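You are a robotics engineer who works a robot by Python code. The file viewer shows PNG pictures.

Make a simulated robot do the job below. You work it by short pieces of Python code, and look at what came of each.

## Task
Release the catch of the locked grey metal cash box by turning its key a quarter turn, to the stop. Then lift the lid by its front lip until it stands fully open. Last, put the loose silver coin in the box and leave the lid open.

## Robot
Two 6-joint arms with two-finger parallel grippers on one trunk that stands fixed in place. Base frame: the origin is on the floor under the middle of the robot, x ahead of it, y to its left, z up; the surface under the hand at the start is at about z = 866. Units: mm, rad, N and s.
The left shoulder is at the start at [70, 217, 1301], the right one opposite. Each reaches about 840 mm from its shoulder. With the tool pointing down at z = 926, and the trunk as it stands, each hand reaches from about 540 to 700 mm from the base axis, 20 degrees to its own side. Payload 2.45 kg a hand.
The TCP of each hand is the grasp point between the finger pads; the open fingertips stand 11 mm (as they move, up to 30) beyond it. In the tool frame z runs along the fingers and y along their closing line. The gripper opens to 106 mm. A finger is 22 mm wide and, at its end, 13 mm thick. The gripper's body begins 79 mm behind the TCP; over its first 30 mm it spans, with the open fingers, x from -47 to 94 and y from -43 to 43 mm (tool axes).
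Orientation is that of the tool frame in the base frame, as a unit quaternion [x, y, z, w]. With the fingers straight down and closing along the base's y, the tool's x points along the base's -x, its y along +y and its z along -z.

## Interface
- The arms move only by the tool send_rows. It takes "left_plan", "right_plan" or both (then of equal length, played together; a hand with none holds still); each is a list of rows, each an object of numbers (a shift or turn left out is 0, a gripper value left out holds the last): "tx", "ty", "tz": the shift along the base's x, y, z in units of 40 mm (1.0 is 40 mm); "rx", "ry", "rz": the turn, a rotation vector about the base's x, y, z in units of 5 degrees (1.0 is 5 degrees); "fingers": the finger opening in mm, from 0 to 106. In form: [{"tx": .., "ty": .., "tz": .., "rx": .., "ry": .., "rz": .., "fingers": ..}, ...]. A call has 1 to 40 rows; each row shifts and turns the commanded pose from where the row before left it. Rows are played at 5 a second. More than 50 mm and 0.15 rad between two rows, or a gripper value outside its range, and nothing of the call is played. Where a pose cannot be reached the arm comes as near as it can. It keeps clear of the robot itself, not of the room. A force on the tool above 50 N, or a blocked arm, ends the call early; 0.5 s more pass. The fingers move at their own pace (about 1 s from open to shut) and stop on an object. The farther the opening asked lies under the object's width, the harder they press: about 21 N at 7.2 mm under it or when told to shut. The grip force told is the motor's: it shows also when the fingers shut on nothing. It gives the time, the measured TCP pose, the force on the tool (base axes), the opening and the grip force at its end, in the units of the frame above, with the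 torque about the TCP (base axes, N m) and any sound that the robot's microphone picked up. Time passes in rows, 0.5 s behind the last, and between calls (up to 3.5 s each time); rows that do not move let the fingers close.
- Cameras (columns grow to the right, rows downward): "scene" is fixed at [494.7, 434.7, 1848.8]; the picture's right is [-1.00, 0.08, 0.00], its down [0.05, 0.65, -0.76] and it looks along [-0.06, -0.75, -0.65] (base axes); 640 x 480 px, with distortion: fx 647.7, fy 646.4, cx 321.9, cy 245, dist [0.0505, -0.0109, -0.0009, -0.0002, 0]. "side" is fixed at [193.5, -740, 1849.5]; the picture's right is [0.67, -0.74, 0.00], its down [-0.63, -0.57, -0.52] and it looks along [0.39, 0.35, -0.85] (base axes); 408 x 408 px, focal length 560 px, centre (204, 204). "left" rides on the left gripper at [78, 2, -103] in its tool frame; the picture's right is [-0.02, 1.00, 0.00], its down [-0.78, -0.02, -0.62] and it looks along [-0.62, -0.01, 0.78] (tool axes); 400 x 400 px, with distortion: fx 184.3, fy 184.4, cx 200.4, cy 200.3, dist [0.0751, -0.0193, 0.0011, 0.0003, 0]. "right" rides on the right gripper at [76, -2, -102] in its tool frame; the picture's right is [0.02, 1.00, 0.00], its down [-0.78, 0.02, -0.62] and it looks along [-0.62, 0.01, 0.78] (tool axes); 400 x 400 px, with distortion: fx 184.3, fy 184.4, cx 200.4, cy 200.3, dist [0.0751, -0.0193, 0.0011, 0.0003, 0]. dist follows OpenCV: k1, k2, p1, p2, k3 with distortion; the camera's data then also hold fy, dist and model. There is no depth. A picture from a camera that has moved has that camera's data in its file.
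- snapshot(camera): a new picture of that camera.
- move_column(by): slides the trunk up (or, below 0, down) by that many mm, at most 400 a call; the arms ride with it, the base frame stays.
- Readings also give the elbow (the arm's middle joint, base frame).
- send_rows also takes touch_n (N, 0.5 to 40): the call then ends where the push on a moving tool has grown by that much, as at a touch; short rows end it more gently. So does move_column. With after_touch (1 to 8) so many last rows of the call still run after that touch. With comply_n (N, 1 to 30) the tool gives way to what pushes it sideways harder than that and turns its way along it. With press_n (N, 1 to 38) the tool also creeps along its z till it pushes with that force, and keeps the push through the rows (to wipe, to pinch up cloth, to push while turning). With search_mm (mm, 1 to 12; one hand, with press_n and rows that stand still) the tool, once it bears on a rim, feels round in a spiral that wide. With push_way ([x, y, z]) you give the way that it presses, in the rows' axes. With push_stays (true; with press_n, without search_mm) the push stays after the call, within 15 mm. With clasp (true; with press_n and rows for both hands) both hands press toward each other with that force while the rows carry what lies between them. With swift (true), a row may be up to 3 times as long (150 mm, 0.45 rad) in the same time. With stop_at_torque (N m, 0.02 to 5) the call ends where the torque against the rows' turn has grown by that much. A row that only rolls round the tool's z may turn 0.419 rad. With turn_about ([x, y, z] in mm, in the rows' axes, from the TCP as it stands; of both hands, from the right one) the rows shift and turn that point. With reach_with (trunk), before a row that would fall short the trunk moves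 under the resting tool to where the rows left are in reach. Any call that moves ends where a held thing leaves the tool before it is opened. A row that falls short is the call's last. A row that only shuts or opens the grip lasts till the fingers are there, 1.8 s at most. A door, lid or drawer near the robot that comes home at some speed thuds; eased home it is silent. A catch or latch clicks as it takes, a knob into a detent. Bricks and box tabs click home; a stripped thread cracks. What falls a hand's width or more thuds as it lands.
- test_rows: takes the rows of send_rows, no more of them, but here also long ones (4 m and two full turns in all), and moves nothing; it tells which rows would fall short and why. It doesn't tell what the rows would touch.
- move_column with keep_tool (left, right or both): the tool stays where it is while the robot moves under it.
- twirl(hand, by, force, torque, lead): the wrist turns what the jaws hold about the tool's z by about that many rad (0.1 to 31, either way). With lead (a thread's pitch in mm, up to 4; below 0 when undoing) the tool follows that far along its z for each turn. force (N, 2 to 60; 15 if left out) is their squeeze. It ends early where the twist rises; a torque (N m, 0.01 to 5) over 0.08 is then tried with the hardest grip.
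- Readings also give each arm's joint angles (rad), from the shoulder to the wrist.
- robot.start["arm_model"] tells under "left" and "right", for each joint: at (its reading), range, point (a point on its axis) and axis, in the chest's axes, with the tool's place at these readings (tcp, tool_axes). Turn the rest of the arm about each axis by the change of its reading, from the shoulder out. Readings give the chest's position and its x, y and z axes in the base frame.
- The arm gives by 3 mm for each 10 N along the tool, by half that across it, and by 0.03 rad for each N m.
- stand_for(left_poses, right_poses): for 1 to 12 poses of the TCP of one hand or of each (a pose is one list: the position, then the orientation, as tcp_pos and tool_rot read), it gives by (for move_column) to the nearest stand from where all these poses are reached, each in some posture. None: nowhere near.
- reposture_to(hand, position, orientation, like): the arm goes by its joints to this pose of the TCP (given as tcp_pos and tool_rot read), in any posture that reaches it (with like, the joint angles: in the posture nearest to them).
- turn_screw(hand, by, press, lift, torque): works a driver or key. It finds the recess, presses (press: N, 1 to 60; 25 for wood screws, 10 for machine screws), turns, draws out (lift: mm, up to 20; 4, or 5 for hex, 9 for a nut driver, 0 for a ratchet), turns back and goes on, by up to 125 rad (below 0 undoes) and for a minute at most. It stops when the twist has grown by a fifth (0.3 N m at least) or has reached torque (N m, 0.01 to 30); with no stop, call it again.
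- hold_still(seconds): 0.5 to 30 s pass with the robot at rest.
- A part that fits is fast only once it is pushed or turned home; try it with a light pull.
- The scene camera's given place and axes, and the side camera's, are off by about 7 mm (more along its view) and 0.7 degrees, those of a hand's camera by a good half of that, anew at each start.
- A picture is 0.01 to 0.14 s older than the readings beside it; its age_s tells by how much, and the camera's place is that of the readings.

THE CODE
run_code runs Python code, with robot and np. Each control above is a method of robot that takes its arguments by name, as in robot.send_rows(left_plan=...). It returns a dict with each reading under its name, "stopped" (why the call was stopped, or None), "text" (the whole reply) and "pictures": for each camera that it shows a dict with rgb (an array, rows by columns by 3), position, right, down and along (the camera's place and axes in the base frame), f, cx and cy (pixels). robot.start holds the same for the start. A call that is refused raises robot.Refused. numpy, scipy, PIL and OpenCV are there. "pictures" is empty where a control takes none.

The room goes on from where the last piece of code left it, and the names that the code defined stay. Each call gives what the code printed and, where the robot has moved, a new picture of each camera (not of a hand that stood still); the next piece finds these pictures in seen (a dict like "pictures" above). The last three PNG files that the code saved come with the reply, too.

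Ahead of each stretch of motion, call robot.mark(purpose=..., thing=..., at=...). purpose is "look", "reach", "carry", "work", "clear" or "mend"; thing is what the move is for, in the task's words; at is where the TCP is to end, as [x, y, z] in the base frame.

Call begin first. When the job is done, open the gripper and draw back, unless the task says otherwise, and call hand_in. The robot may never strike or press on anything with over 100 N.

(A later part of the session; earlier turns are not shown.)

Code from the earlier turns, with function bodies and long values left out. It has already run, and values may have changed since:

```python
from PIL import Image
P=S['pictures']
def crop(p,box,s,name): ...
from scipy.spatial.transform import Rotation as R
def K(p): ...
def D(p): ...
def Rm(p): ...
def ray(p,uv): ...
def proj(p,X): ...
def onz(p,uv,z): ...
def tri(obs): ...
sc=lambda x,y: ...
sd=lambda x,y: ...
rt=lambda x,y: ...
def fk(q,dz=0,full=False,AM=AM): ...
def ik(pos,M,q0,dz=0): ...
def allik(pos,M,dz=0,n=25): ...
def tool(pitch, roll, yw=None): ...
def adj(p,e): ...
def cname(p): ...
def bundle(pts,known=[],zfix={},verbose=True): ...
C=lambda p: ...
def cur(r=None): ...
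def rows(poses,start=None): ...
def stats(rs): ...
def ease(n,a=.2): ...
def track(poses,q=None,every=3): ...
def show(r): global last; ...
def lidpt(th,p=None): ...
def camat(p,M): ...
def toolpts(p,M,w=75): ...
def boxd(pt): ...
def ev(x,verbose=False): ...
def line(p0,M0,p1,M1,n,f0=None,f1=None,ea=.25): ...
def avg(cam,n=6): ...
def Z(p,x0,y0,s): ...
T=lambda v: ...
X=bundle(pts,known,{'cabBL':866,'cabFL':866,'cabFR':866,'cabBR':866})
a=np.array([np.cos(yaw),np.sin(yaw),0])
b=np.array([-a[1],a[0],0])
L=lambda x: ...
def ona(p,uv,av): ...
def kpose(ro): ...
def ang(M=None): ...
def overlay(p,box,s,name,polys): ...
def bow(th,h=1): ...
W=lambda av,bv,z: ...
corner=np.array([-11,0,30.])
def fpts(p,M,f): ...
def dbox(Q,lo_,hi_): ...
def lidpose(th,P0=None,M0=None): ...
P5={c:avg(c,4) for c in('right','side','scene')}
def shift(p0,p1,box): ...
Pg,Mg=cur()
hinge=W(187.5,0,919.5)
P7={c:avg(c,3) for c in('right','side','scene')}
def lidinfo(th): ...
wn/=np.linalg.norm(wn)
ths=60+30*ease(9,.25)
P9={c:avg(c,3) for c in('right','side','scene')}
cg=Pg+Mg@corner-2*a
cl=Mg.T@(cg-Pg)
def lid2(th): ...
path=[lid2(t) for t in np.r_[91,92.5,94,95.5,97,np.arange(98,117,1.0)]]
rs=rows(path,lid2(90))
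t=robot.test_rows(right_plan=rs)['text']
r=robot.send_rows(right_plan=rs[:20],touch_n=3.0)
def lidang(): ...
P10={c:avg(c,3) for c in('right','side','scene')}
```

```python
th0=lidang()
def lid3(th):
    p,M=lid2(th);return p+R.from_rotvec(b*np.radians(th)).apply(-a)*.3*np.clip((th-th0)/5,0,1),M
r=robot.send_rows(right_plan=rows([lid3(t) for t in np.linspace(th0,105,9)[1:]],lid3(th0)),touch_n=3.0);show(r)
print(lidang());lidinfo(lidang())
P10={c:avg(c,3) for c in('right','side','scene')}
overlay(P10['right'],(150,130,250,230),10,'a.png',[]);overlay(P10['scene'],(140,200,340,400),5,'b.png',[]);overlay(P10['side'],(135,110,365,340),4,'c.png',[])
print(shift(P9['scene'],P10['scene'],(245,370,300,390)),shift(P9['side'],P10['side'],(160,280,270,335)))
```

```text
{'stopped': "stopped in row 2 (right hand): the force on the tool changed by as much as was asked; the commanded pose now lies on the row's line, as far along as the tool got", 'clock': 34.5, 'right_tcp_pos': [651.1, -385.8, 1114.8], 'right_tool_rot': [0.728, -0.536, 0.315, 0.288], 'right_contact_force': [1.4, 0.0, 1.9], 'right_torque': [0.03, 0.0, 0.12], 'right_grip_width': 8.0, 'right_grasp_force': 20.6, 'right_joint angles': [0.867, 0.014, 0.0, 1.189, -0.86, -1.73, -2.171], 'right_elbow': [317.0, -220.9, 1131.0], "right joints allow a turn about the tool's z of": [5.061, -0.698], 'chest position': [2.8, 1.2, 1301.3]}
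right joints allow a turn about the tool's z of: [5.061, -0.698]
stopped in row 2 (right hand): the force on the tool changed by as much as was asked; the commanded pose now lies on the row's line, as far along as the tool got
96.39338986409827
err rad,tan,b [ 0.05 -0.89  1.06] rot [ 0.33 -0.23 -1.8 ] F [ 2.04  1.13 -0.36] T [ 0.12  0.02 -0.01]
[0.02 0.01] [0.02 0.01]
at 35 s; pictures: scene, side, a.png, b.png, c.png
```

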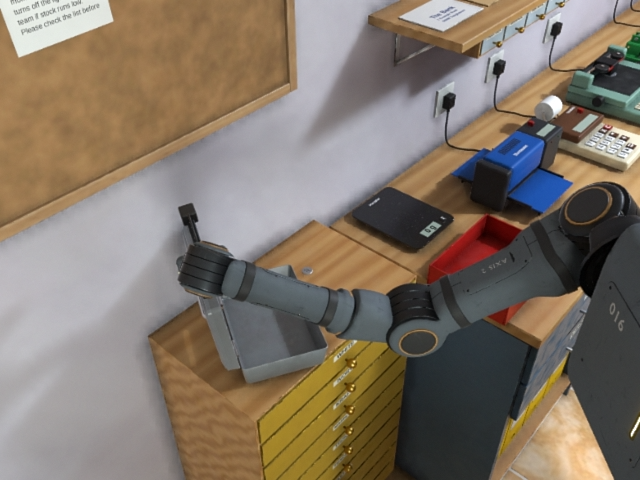

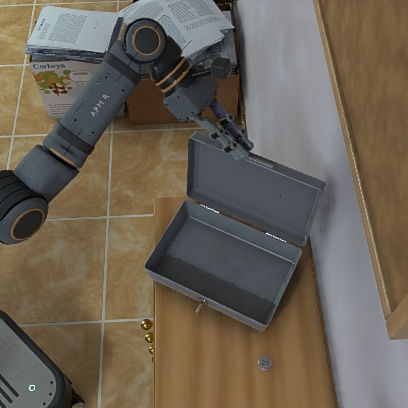

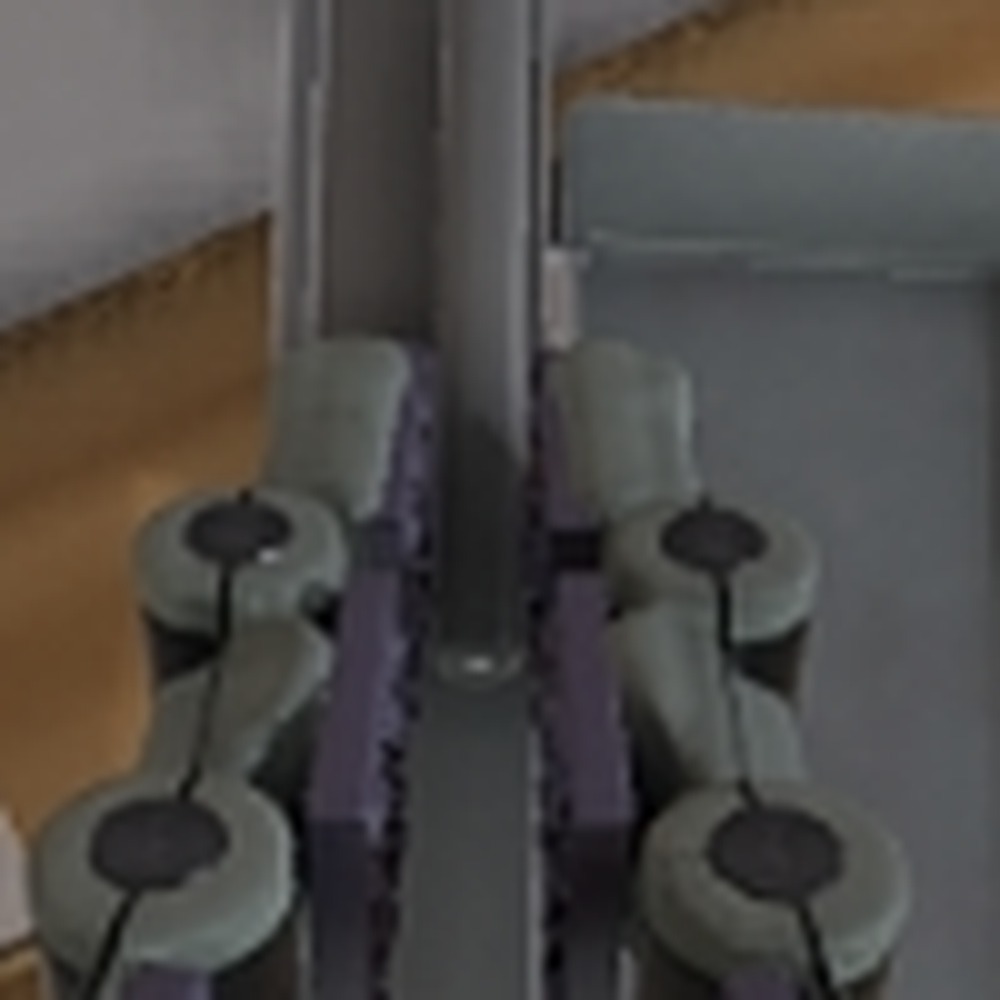

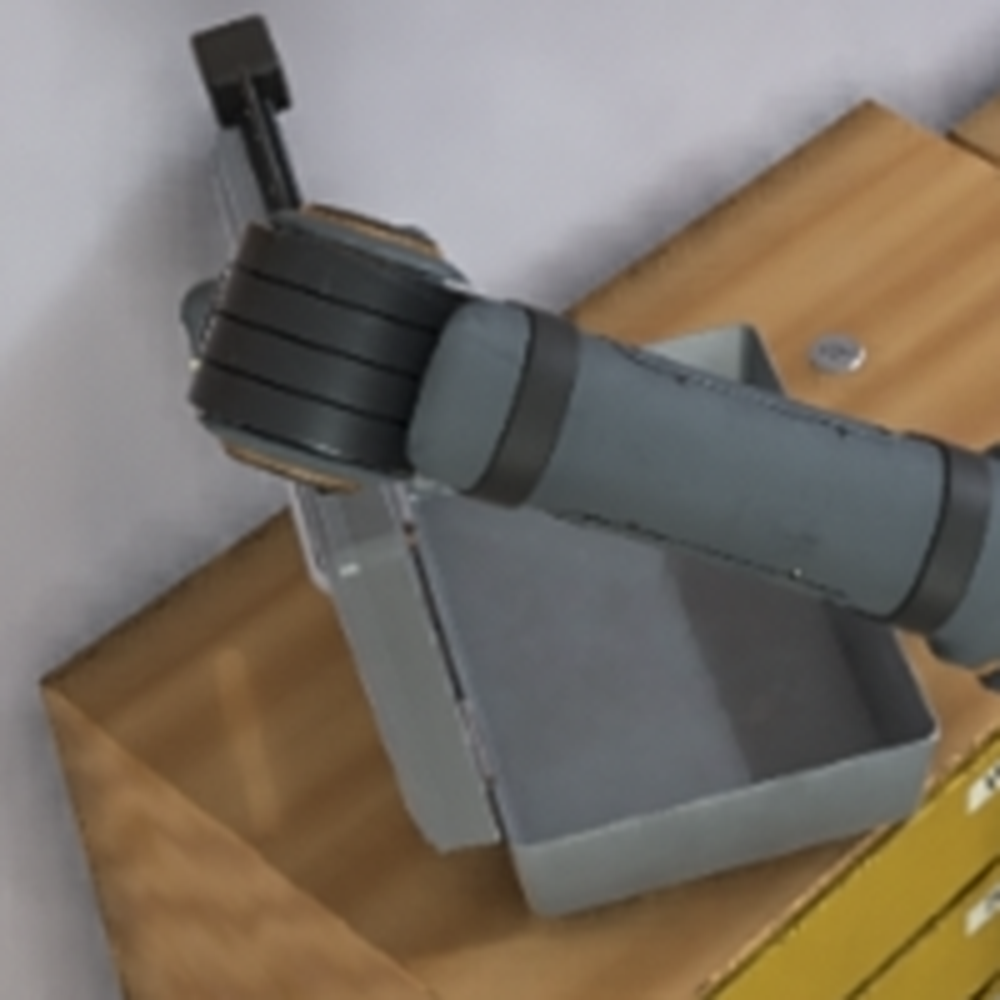

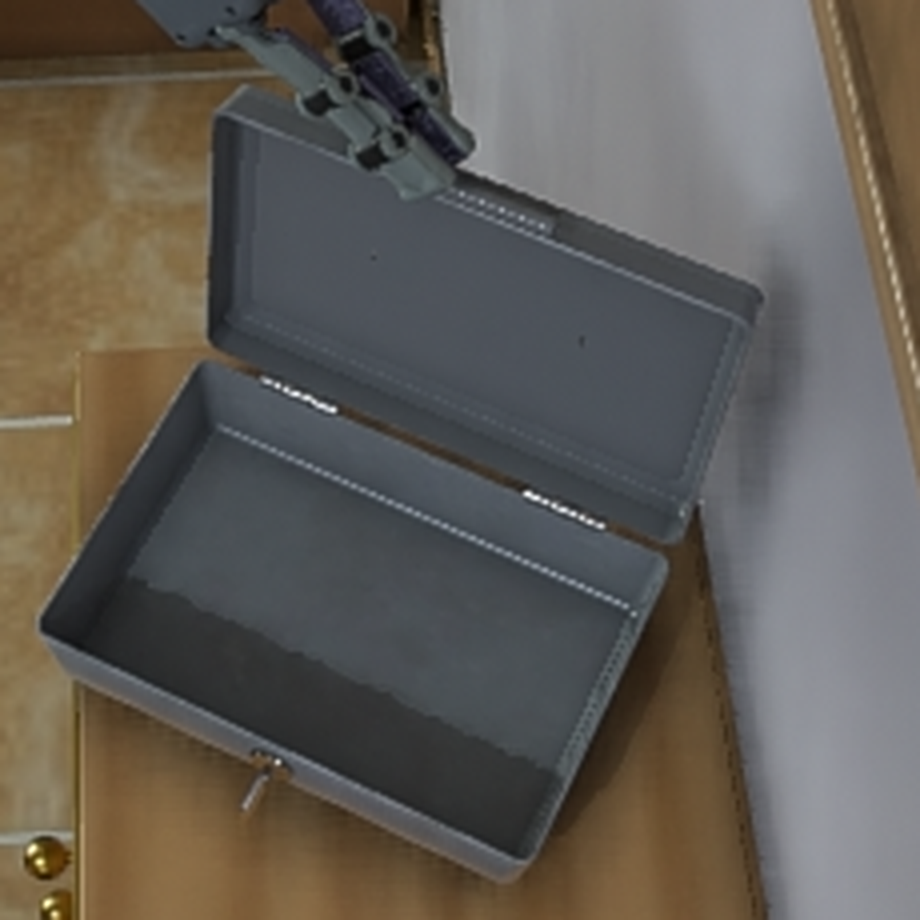

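```python
th1=lidang()
r=robot.send_rows(right_plan=rows([lid3(th1+t) for t in(.7,1.4,2.1)],lid3(th1))+[{'tx':0},{'tx':0}]);show(r)
print(lidang());lidinfo(lidang())
P11={c:avg(c,3) for c in('right','side','scene')}
overlay(P11['right'],(150,130,250,230),10,'a.png',[]);overlay(P11['scene'],(140,200,340,400),5,'b.png',[]);overlay(P11['side'],(135,110,365,340),4,'c.png',[])
print(shift(P9['scene'],P11['scene'],(245,370,300,390)),shift(P9['scene'],P11['scene'],(300,335,335,370)),shift(P9['side'],P11['side'],(160,280,270,335)))
```

```text
{'stopped': None, 'clock': 35.6, 'right_tcp_pos': [656.3, -383.4, 1114.1], 'right_tool_rot': [0.73, -0.534, 0.306, 0.296], 'right_contact_force': [0.2, 2.6, 1.9], 'right_mean force': [0.37, 1.51, 2.0], 'right_torque': [0.0, 0.12, 0.03], 'right_grip_width': 8.6, 'right_grasp_force': 20.8, 'right_joint angles': [0.906, 0.009, 0.0, 1.115, -0.869, -1.726, -2.162], 'right_elbow': [322.0, -219.4, 1142.3], "right joints allow a turn about the tool's z of": [5.061, -0.698], 'chest position': [3.9, 0.3, 1300.3]}
right joints allow a turn about the tool's z of: [5.061, -0.698]
98.06101359555498
err rad,tan,b [ 0.23 -0.95  2.05] rot [ 0.06  0.04 -2.11] F [2.   0.58 2.46] T [0.03 0.03 0.12]
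[ 0.01 -0.01] [-0.1   0.06] [-0.    0.05]
at 36 s; pictures: scene, right, side, a.png, b.png, c.png
```

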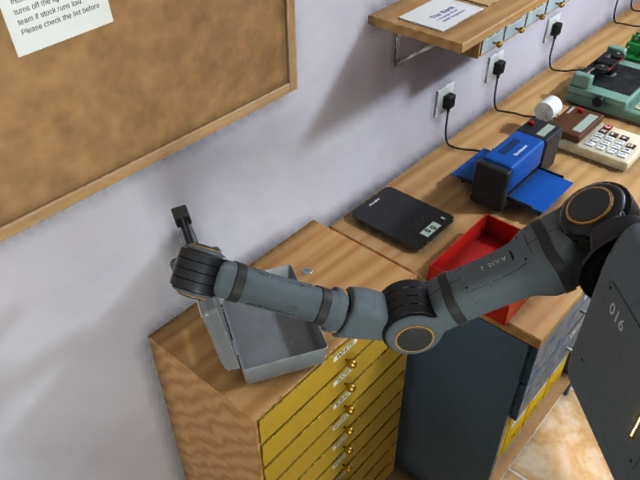

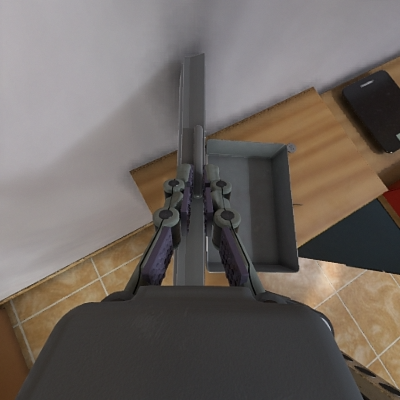

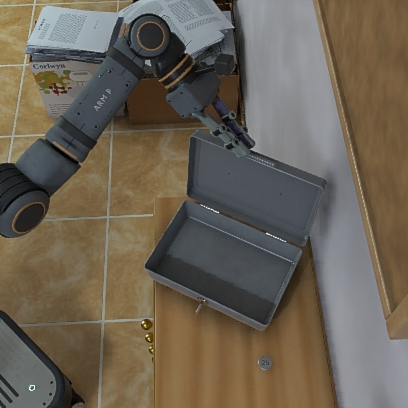

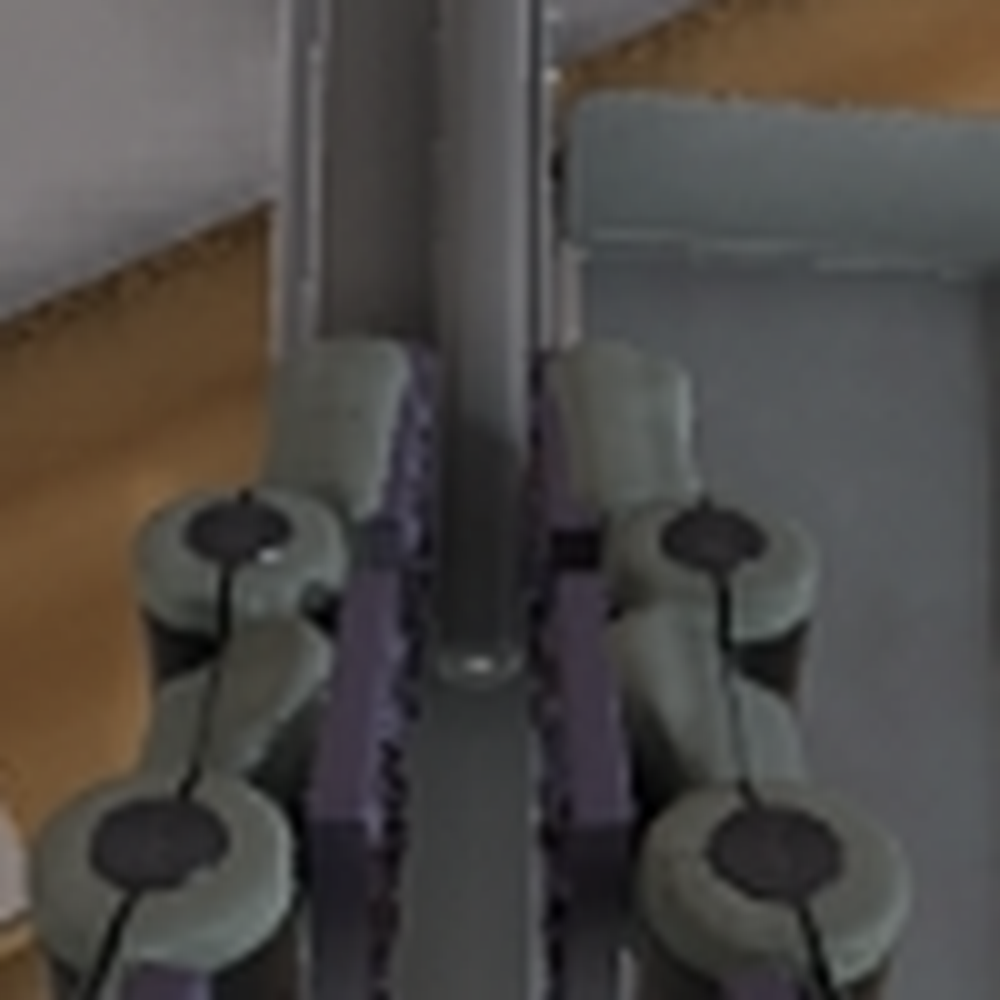

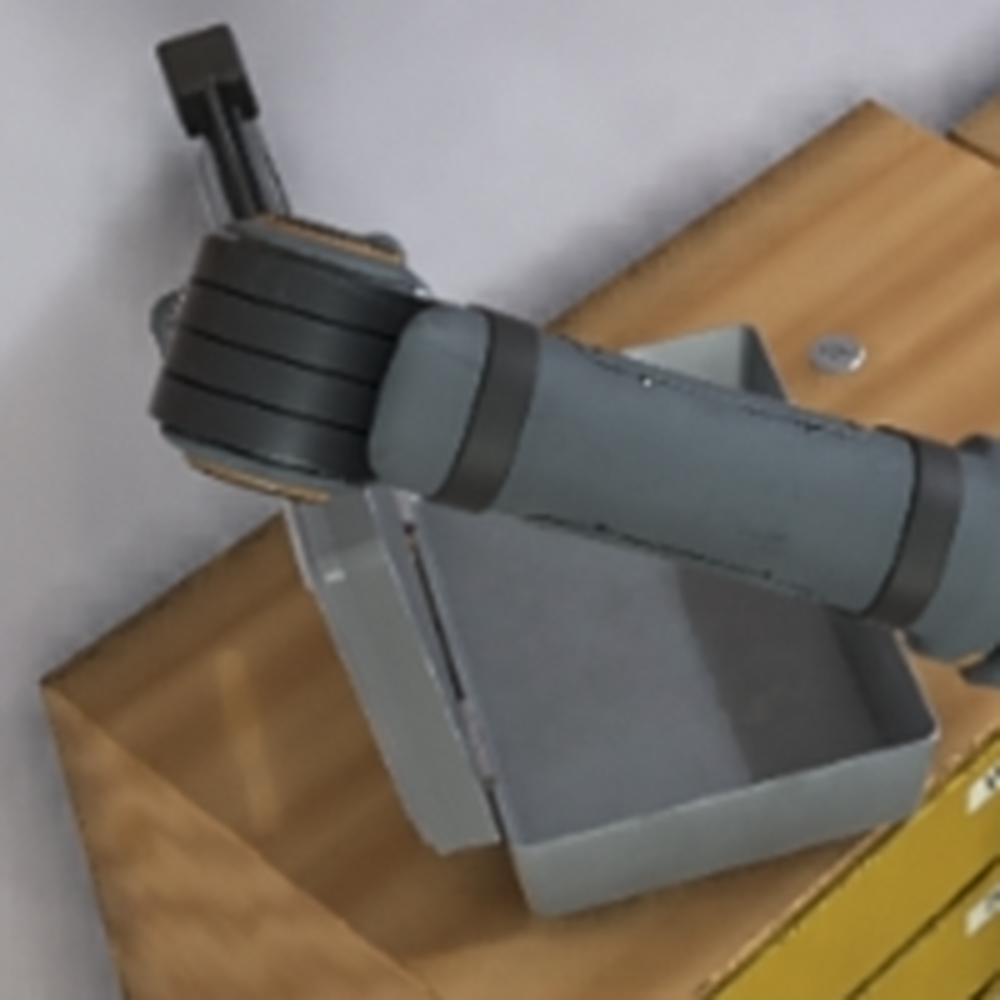

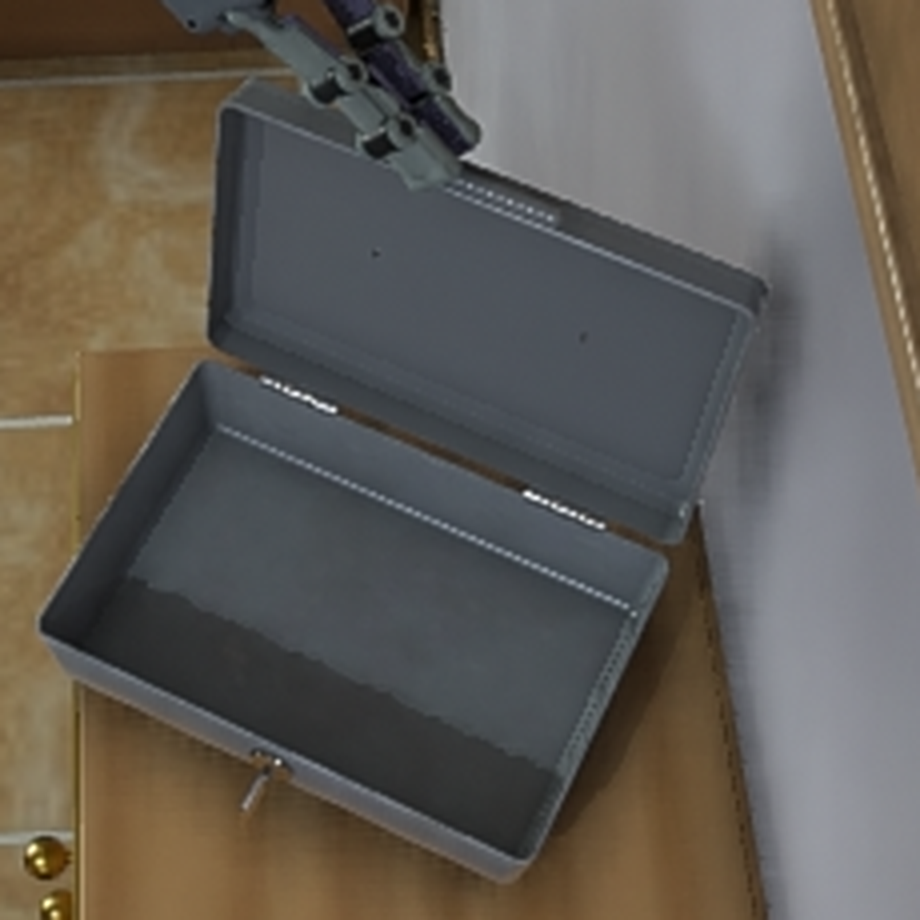

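```python
th2=th1+2.1
def lid4(th):
    p,M=lid3(th);return p+R.from_rotvec(b*np.radians(th)).apply(-a)*(0.9*np.clip((th-th2)/1.5,0,1)+.07*(th-th2)),M
r=robot.send_rows(right_plan=[{'fingers':13}])
r=robot.send_rows(right_plan=rows([lid4(t) for t in np.linspace(th2,112.5,15)[1:]],lid4(th2)),touch_n=2.5);show(r)
print(lidang());lidinfo(lidang())
P11={c:avg(c,3) for c in('right','side','scene')}
overlay(P11['right'],(150,130,250,230),10,'a.png',[]);overlay(P11['scene'],(140,200,340,400),5,'b.png',[]);overlay(P11['side'],(135,110,365,340),4,'c.png',[])
print(shift(P9['scene'],P11['scene'],(245,370,300,390)),shift(P9['scene'],P11['scene'],(300,335,335,370)),shift(P9['side'],P11['side'],(160,280,270,335)))
```

```text
{'stopped': "stopped in row 9 (right hand): the force on the tool changed by as much as was asked; the commanded pose now lies on the row's line, as far along as the tool got", 'clock': 39.3, 'right_tcp_pos': [681.3, -379.2, 1109.2], 'right_tool_rot': [0.735, -0.522, 0.288, 0.322], 'right_contact_force': [-0.9, 0.3, 0.5], 'right_torque': [0.0, 0.03, 0.01], 'right_grip_width': 12.7, 'right_grasp_force': 0.0, 'right_joint angles': [1.04, -0.009, 0.0, 0.846, -0.897, -1.686, -2.105], 'right_elbow': [342.6, -214.8, 1179.0], "right joints allow a turn about the tool's z of": [5.061, -0.873], 'chest position': [4.4, -0.1, 1300.3]}
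right joints allow a turn about the tool's z of: [5.061, -0.873]
stopped in row 9 (right hand): the force on the tool changed by as much as was asked; the commanded pose now lies on the row's line, as far along as the tool got
105.99429048985644
err rad,tan,b [ 1.35 -2.62 -0.28] rot [-0.22 -0.26 -6.14] F [ 0.26 -0.9   0.52] T [0.01 0.   0.03]
[-0.01  0.02] [-0.01  0.05] [-0.04  0.  ]
at 39 s; pictures: scene, right, side, a.png, b.png, c.png
```

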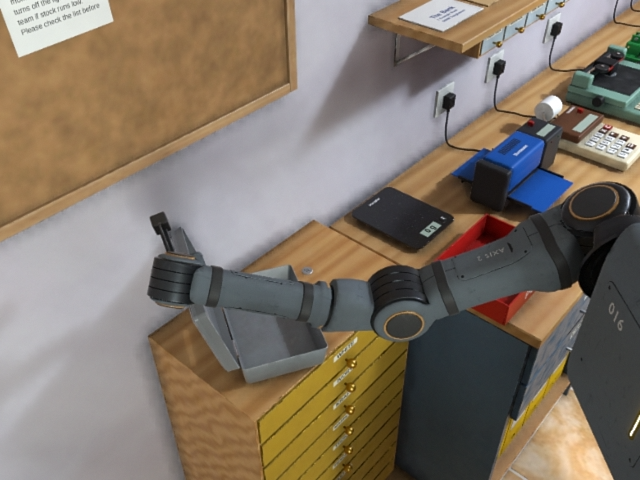

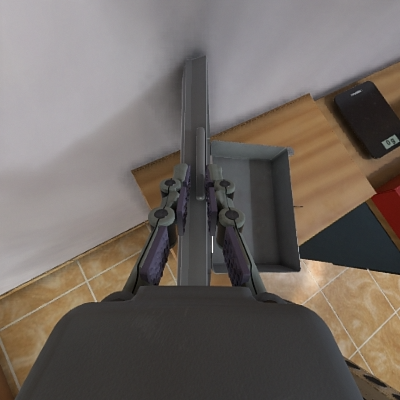

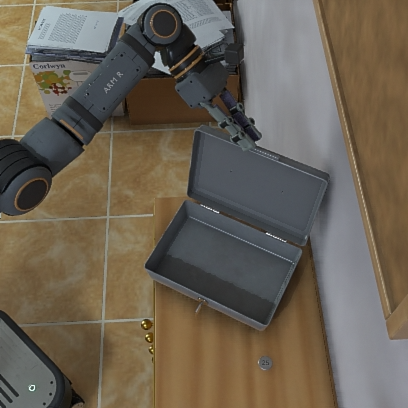

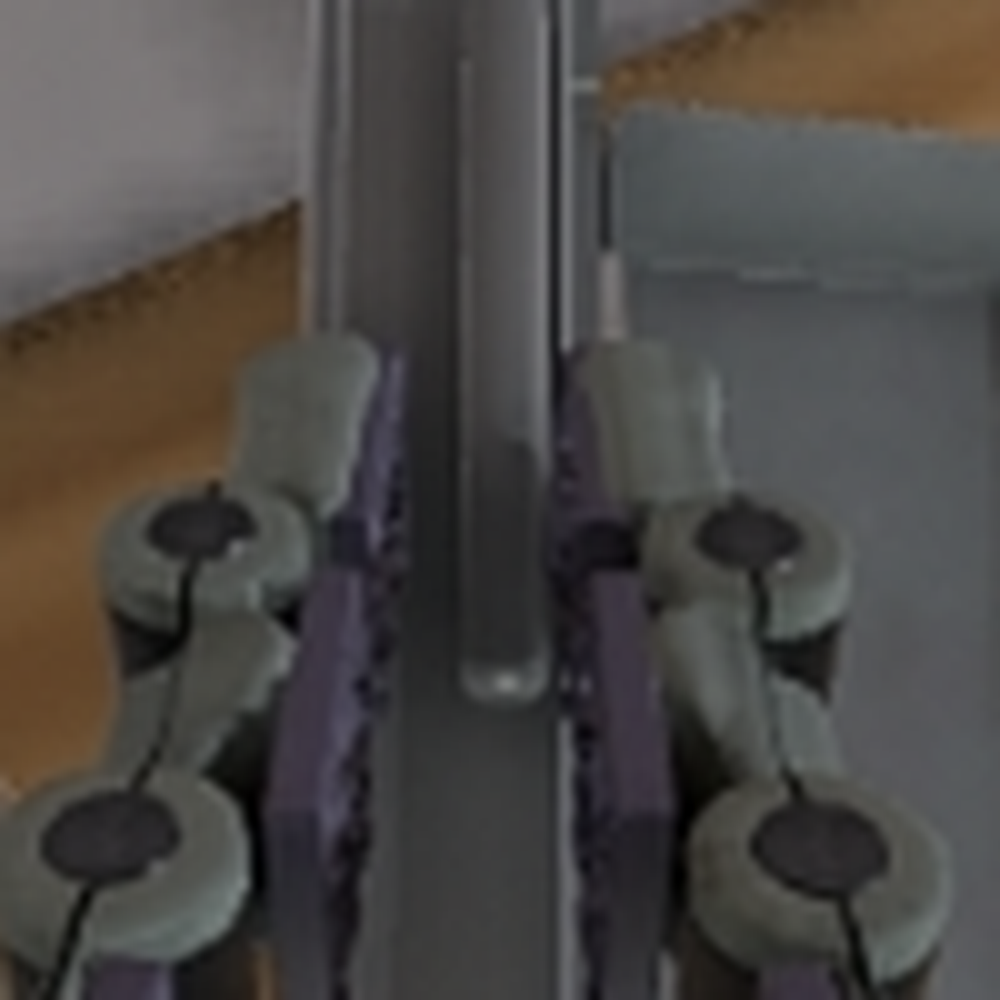

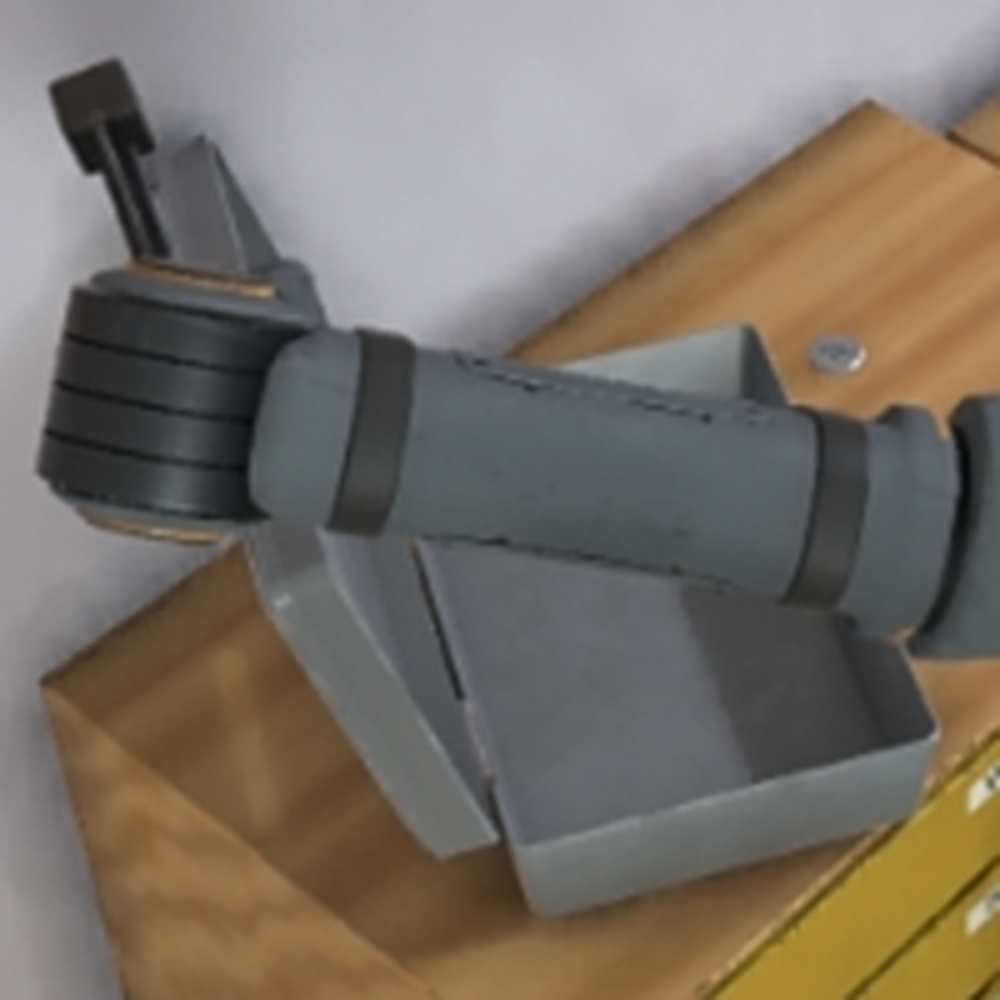

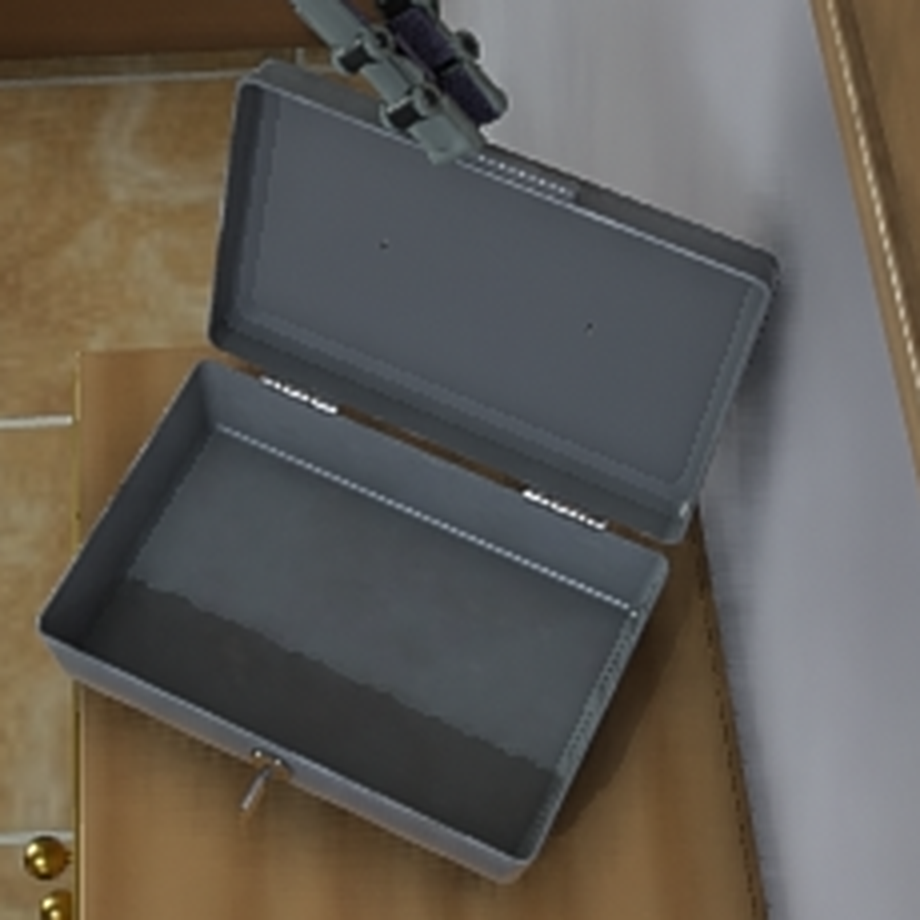

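```python
P11={c:avg(c,8) for c in('right','side','scene')}
overlay(P11['right'],(150,30,230,110),12,'a.png',[]);overlay(P11['right'],(0,210,160,330),7,'b.png',[]);overlay(P11['side'],(215,100,365,230),7,'c.png',[])
print((C(P11['right'])['position']-X['cabBL'])@wn,(C(P11['side'])['position']-X['cabBL'])@wn,(lidpose(105.2,W(21,-121,941),Mg)[0]-X['cabBL'])@wn)
```

```text
-152.66172614724462 -226.11077394086558 4.6086265404152424
at 39 s; pictures: a.png, b.png, c.png
```

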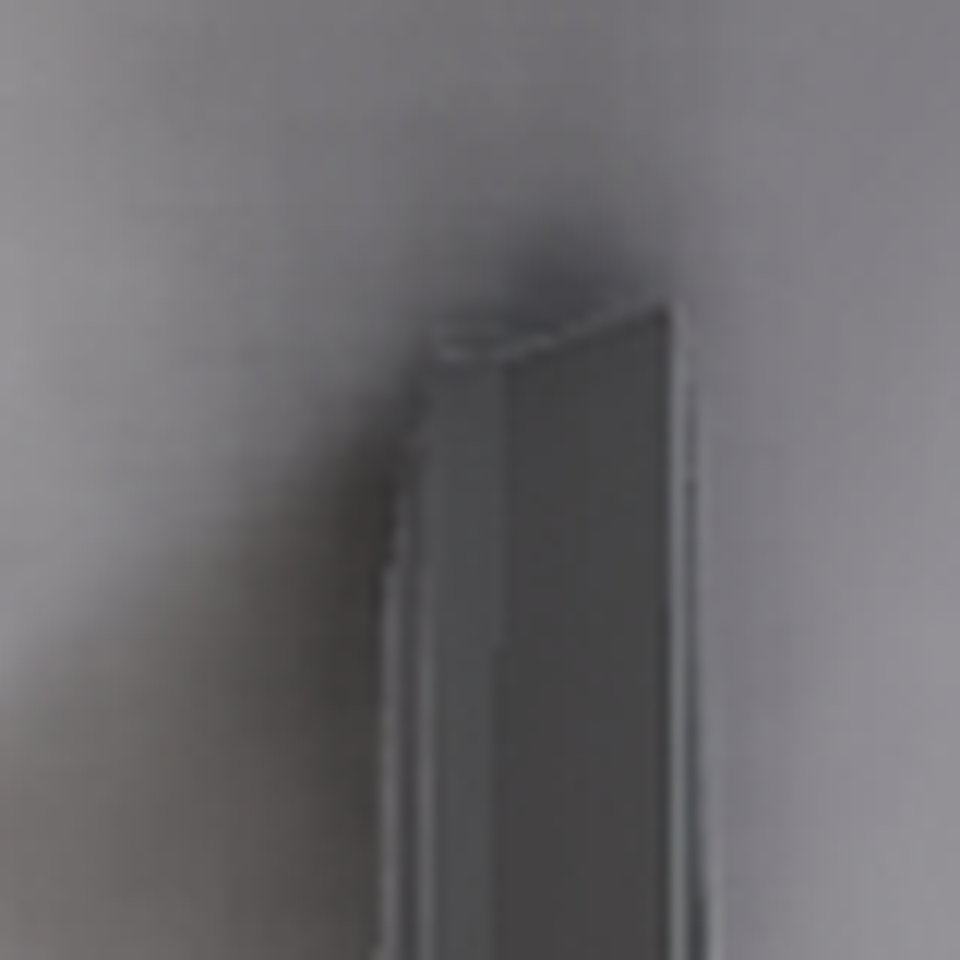

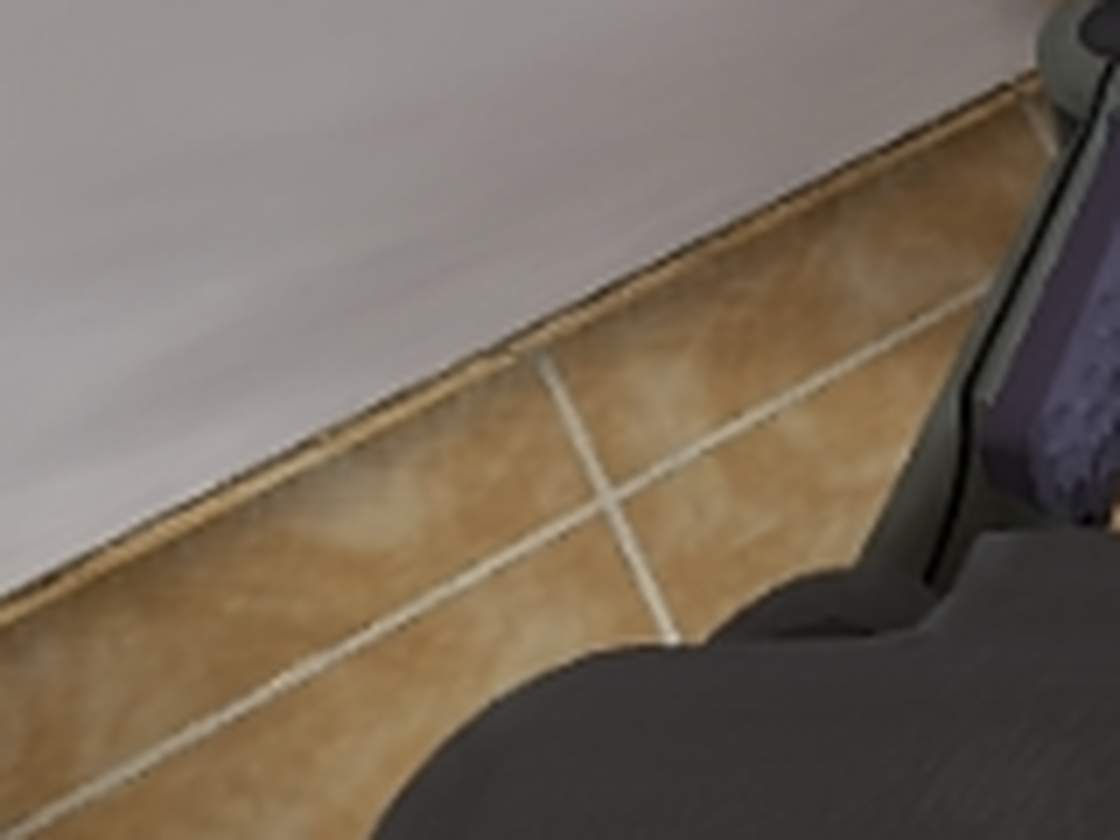

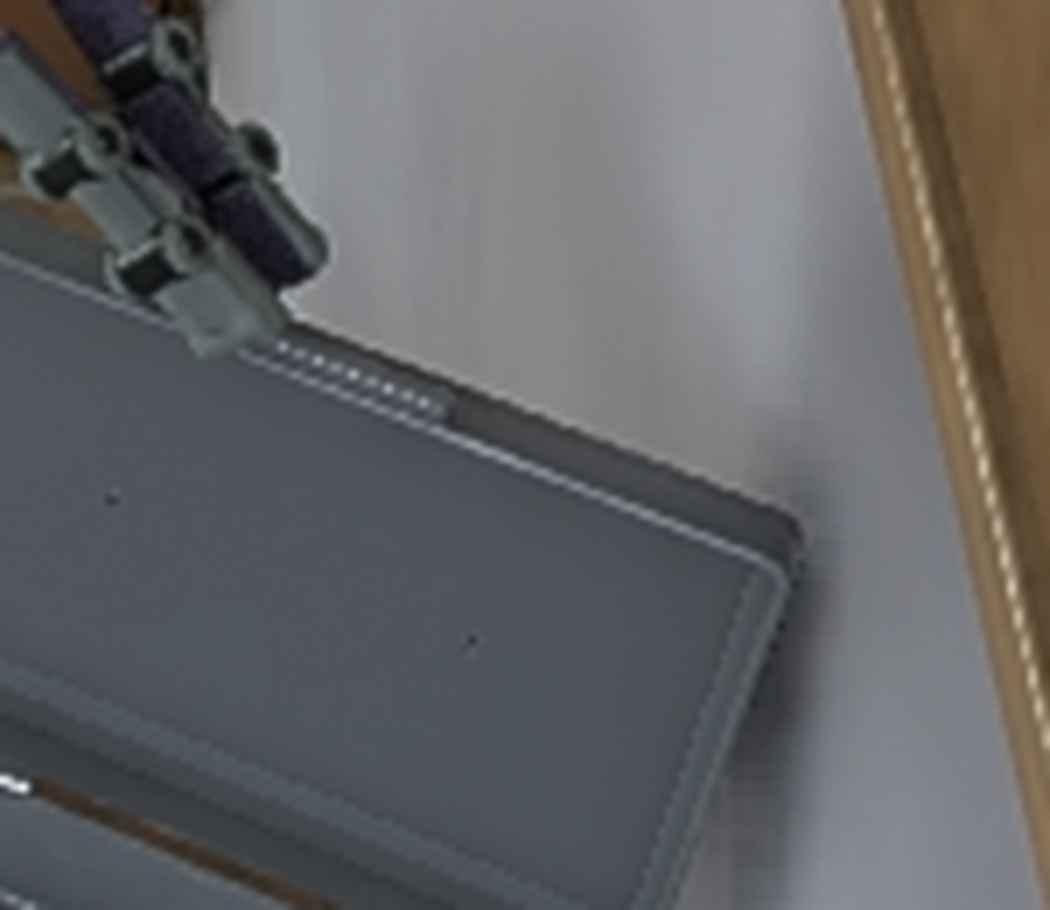

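```python
w7=Z(P11['right'],0,210,7)
for z in(60,80,100):
    print(z,[round((onz(C(o[0]),o[1],z)-X['cabBL'])@wn,1) for o in(w7(0,596),w7(500,340),w7(1035,69),sd(613,10),sd(619,60))])
print('foot',[round((onz(C(o[0]),o[1],0)-X['cabBL'])@wn,1) for o in(w7(0,632),w7(535,352),w7(1020,103))])
print('tile line',[round((onz(C(o[0]),o[1],0)-X['cabBL'])@wn,1) for o in(w7(610,500),w7(0,838),w7(985,288),sd(424,60))])
print('cab edge now',[round((onz(C(P11['right']),uv,866.5)-X['cabBL'])@wn,1) for uv in((131.3,170.3),(179.5,149.6),(308.5,93.5))])
# lid corner as seen
print('corner',[(x,(x-X['cabBL'])@wn,e) for x,e in [tri([(C(P11['right']),(150+432/12-.5,30+345/12-.5)),(C(P11['side']),(215+800/7-.5,100+522/7-.5))])]])
# pinboard lower right corner
for x,e in [tri([(C(P['scene']),(297.5,88)),(C(P['side']),(389.5,339.5)),(C(P5['right']),(122.5,265))])]: print('board',x,(x-X['cabBL'])@wn,e)
overlay(P11['side'],(360,300,408,350),18,'a.png',[]);overlay(P5['right'],(90,235,140,285),18,'b.png',[]);overlay(P11['scene'],(270,60,320,110),18,'c.png',[])
```

```text
60 [np.float64(3.4), np.float64(3.7), np.float64(2.3), np.float64(4.6), np.float64(5.0)]
80 [np.float64(0.7), np.float64(1.1), np.float64(-0.4), np.float64(2.0), np.float64(2.4)]
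100 [np.float64(-1.9), np.float64(-1.5), np.float64(-3.0), np.float64(-0.6), np.float64(-0.2)]
foot [np.float64(-11.9), np.float64(-10.1), np.float64(-11.5)]
tile line [np.float64(-144.1), np.float64(-140.8), np.float64(-143.2), np.float64(-139.6)]
cab edge now [np.float64(0.3), np.float64(1.1), np.float64(-1.0)]
corner [(array([ 727.57, -529.93, 1074.78]), np.float64(2.9845553484881346), array([1.05, 1.05]))]
board [ 478.46 -604.76 1148.31] -119.49833993949164 [156.65 153.99 272.41]
at 39 s; pictures: a.png, b.png, c.png
```

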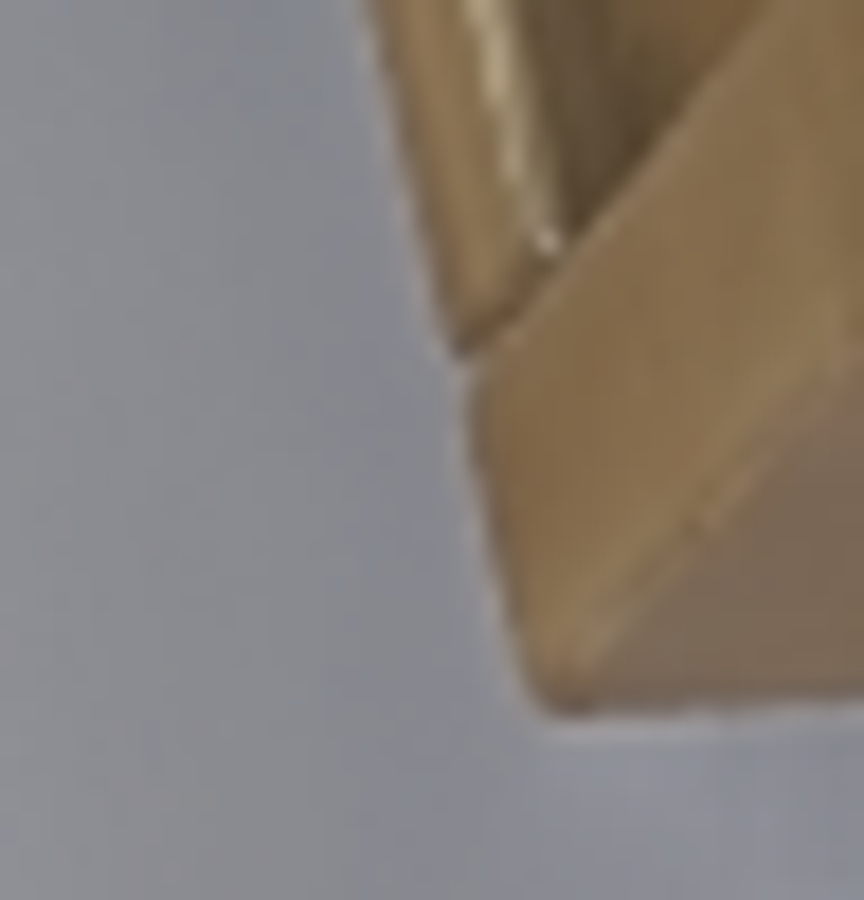

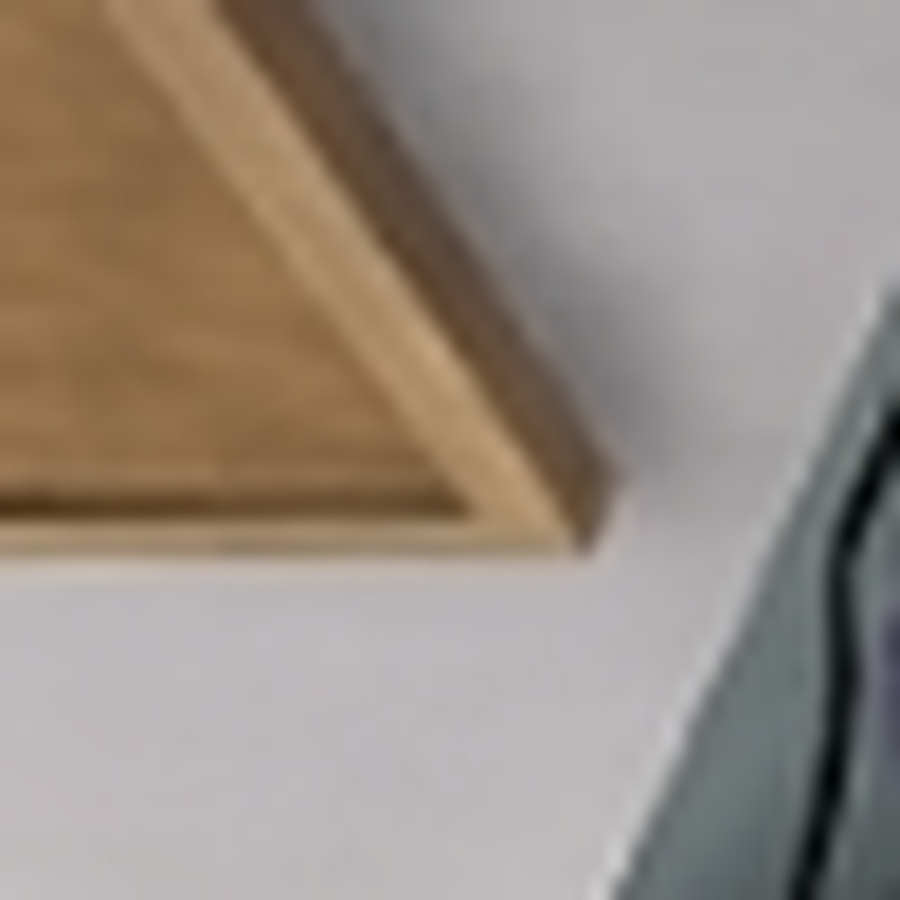

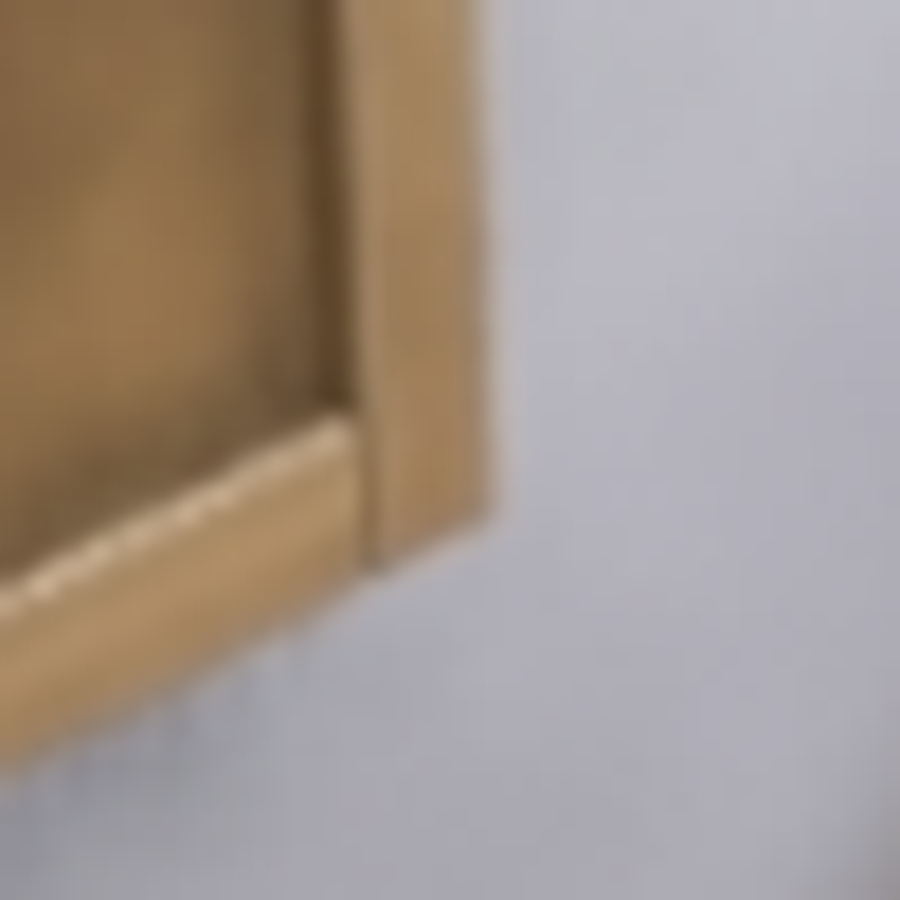

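```python
wd=lambda x:round(float((x-X['cabBL'])@wn),1)
bs=Z(P11['side'],360,300,18);bsc=Z(P11['scene'],270,60,18);br=Z(P5['right'],90,235,18)
CC=lambda o:(C(o[0]),o[1])
x,e=tri([CC(bs(545,712)),CC(bsc(497,518))]);print(x,wd(x),e)
x2,e=tri([CC(bs(462,365)),CC(bsc(372,575))]);print(x2,wd(x2),e)
zb=(x[2]+x2[2])/2
for n,o in(('front',br(585,555)),('back',br(622,470)),('front',br(210,0)),('back',br(305,0))): print(n,wd(onz(*CC(o),zb)))
overlay(P5['right'],(0,60,80,200),7,'a.png',[])
# contrast-stretched views of the corner's shadow
for c,box,s,n in(('right',(140,20,240,130),9,'b.png'),('side',(300,145,360,225),12,'c.png')):
    im=P11[c]['rgb'][box[1]:box[3],box[0]:box[2]].astype(float).mean(2);im=np.clip((im-55)/(140-55),0,1)*255
    Image.fromarray(im.astype(np.uint8)).resize((im.shape[1]*s,im.shape[0]*s),Image.BICUBIC).save(n)
```

```text
[ 471.75 -751.6  1249.41] -20.1 [0.84 0.84]
[ 486.12 -736.04 1251.11] -21.0 [0.87 0.87]
front -25.3
back -1.6
front -21.8
back -3.0
at 39 s; pictures: a.png, b.png, c.png
```

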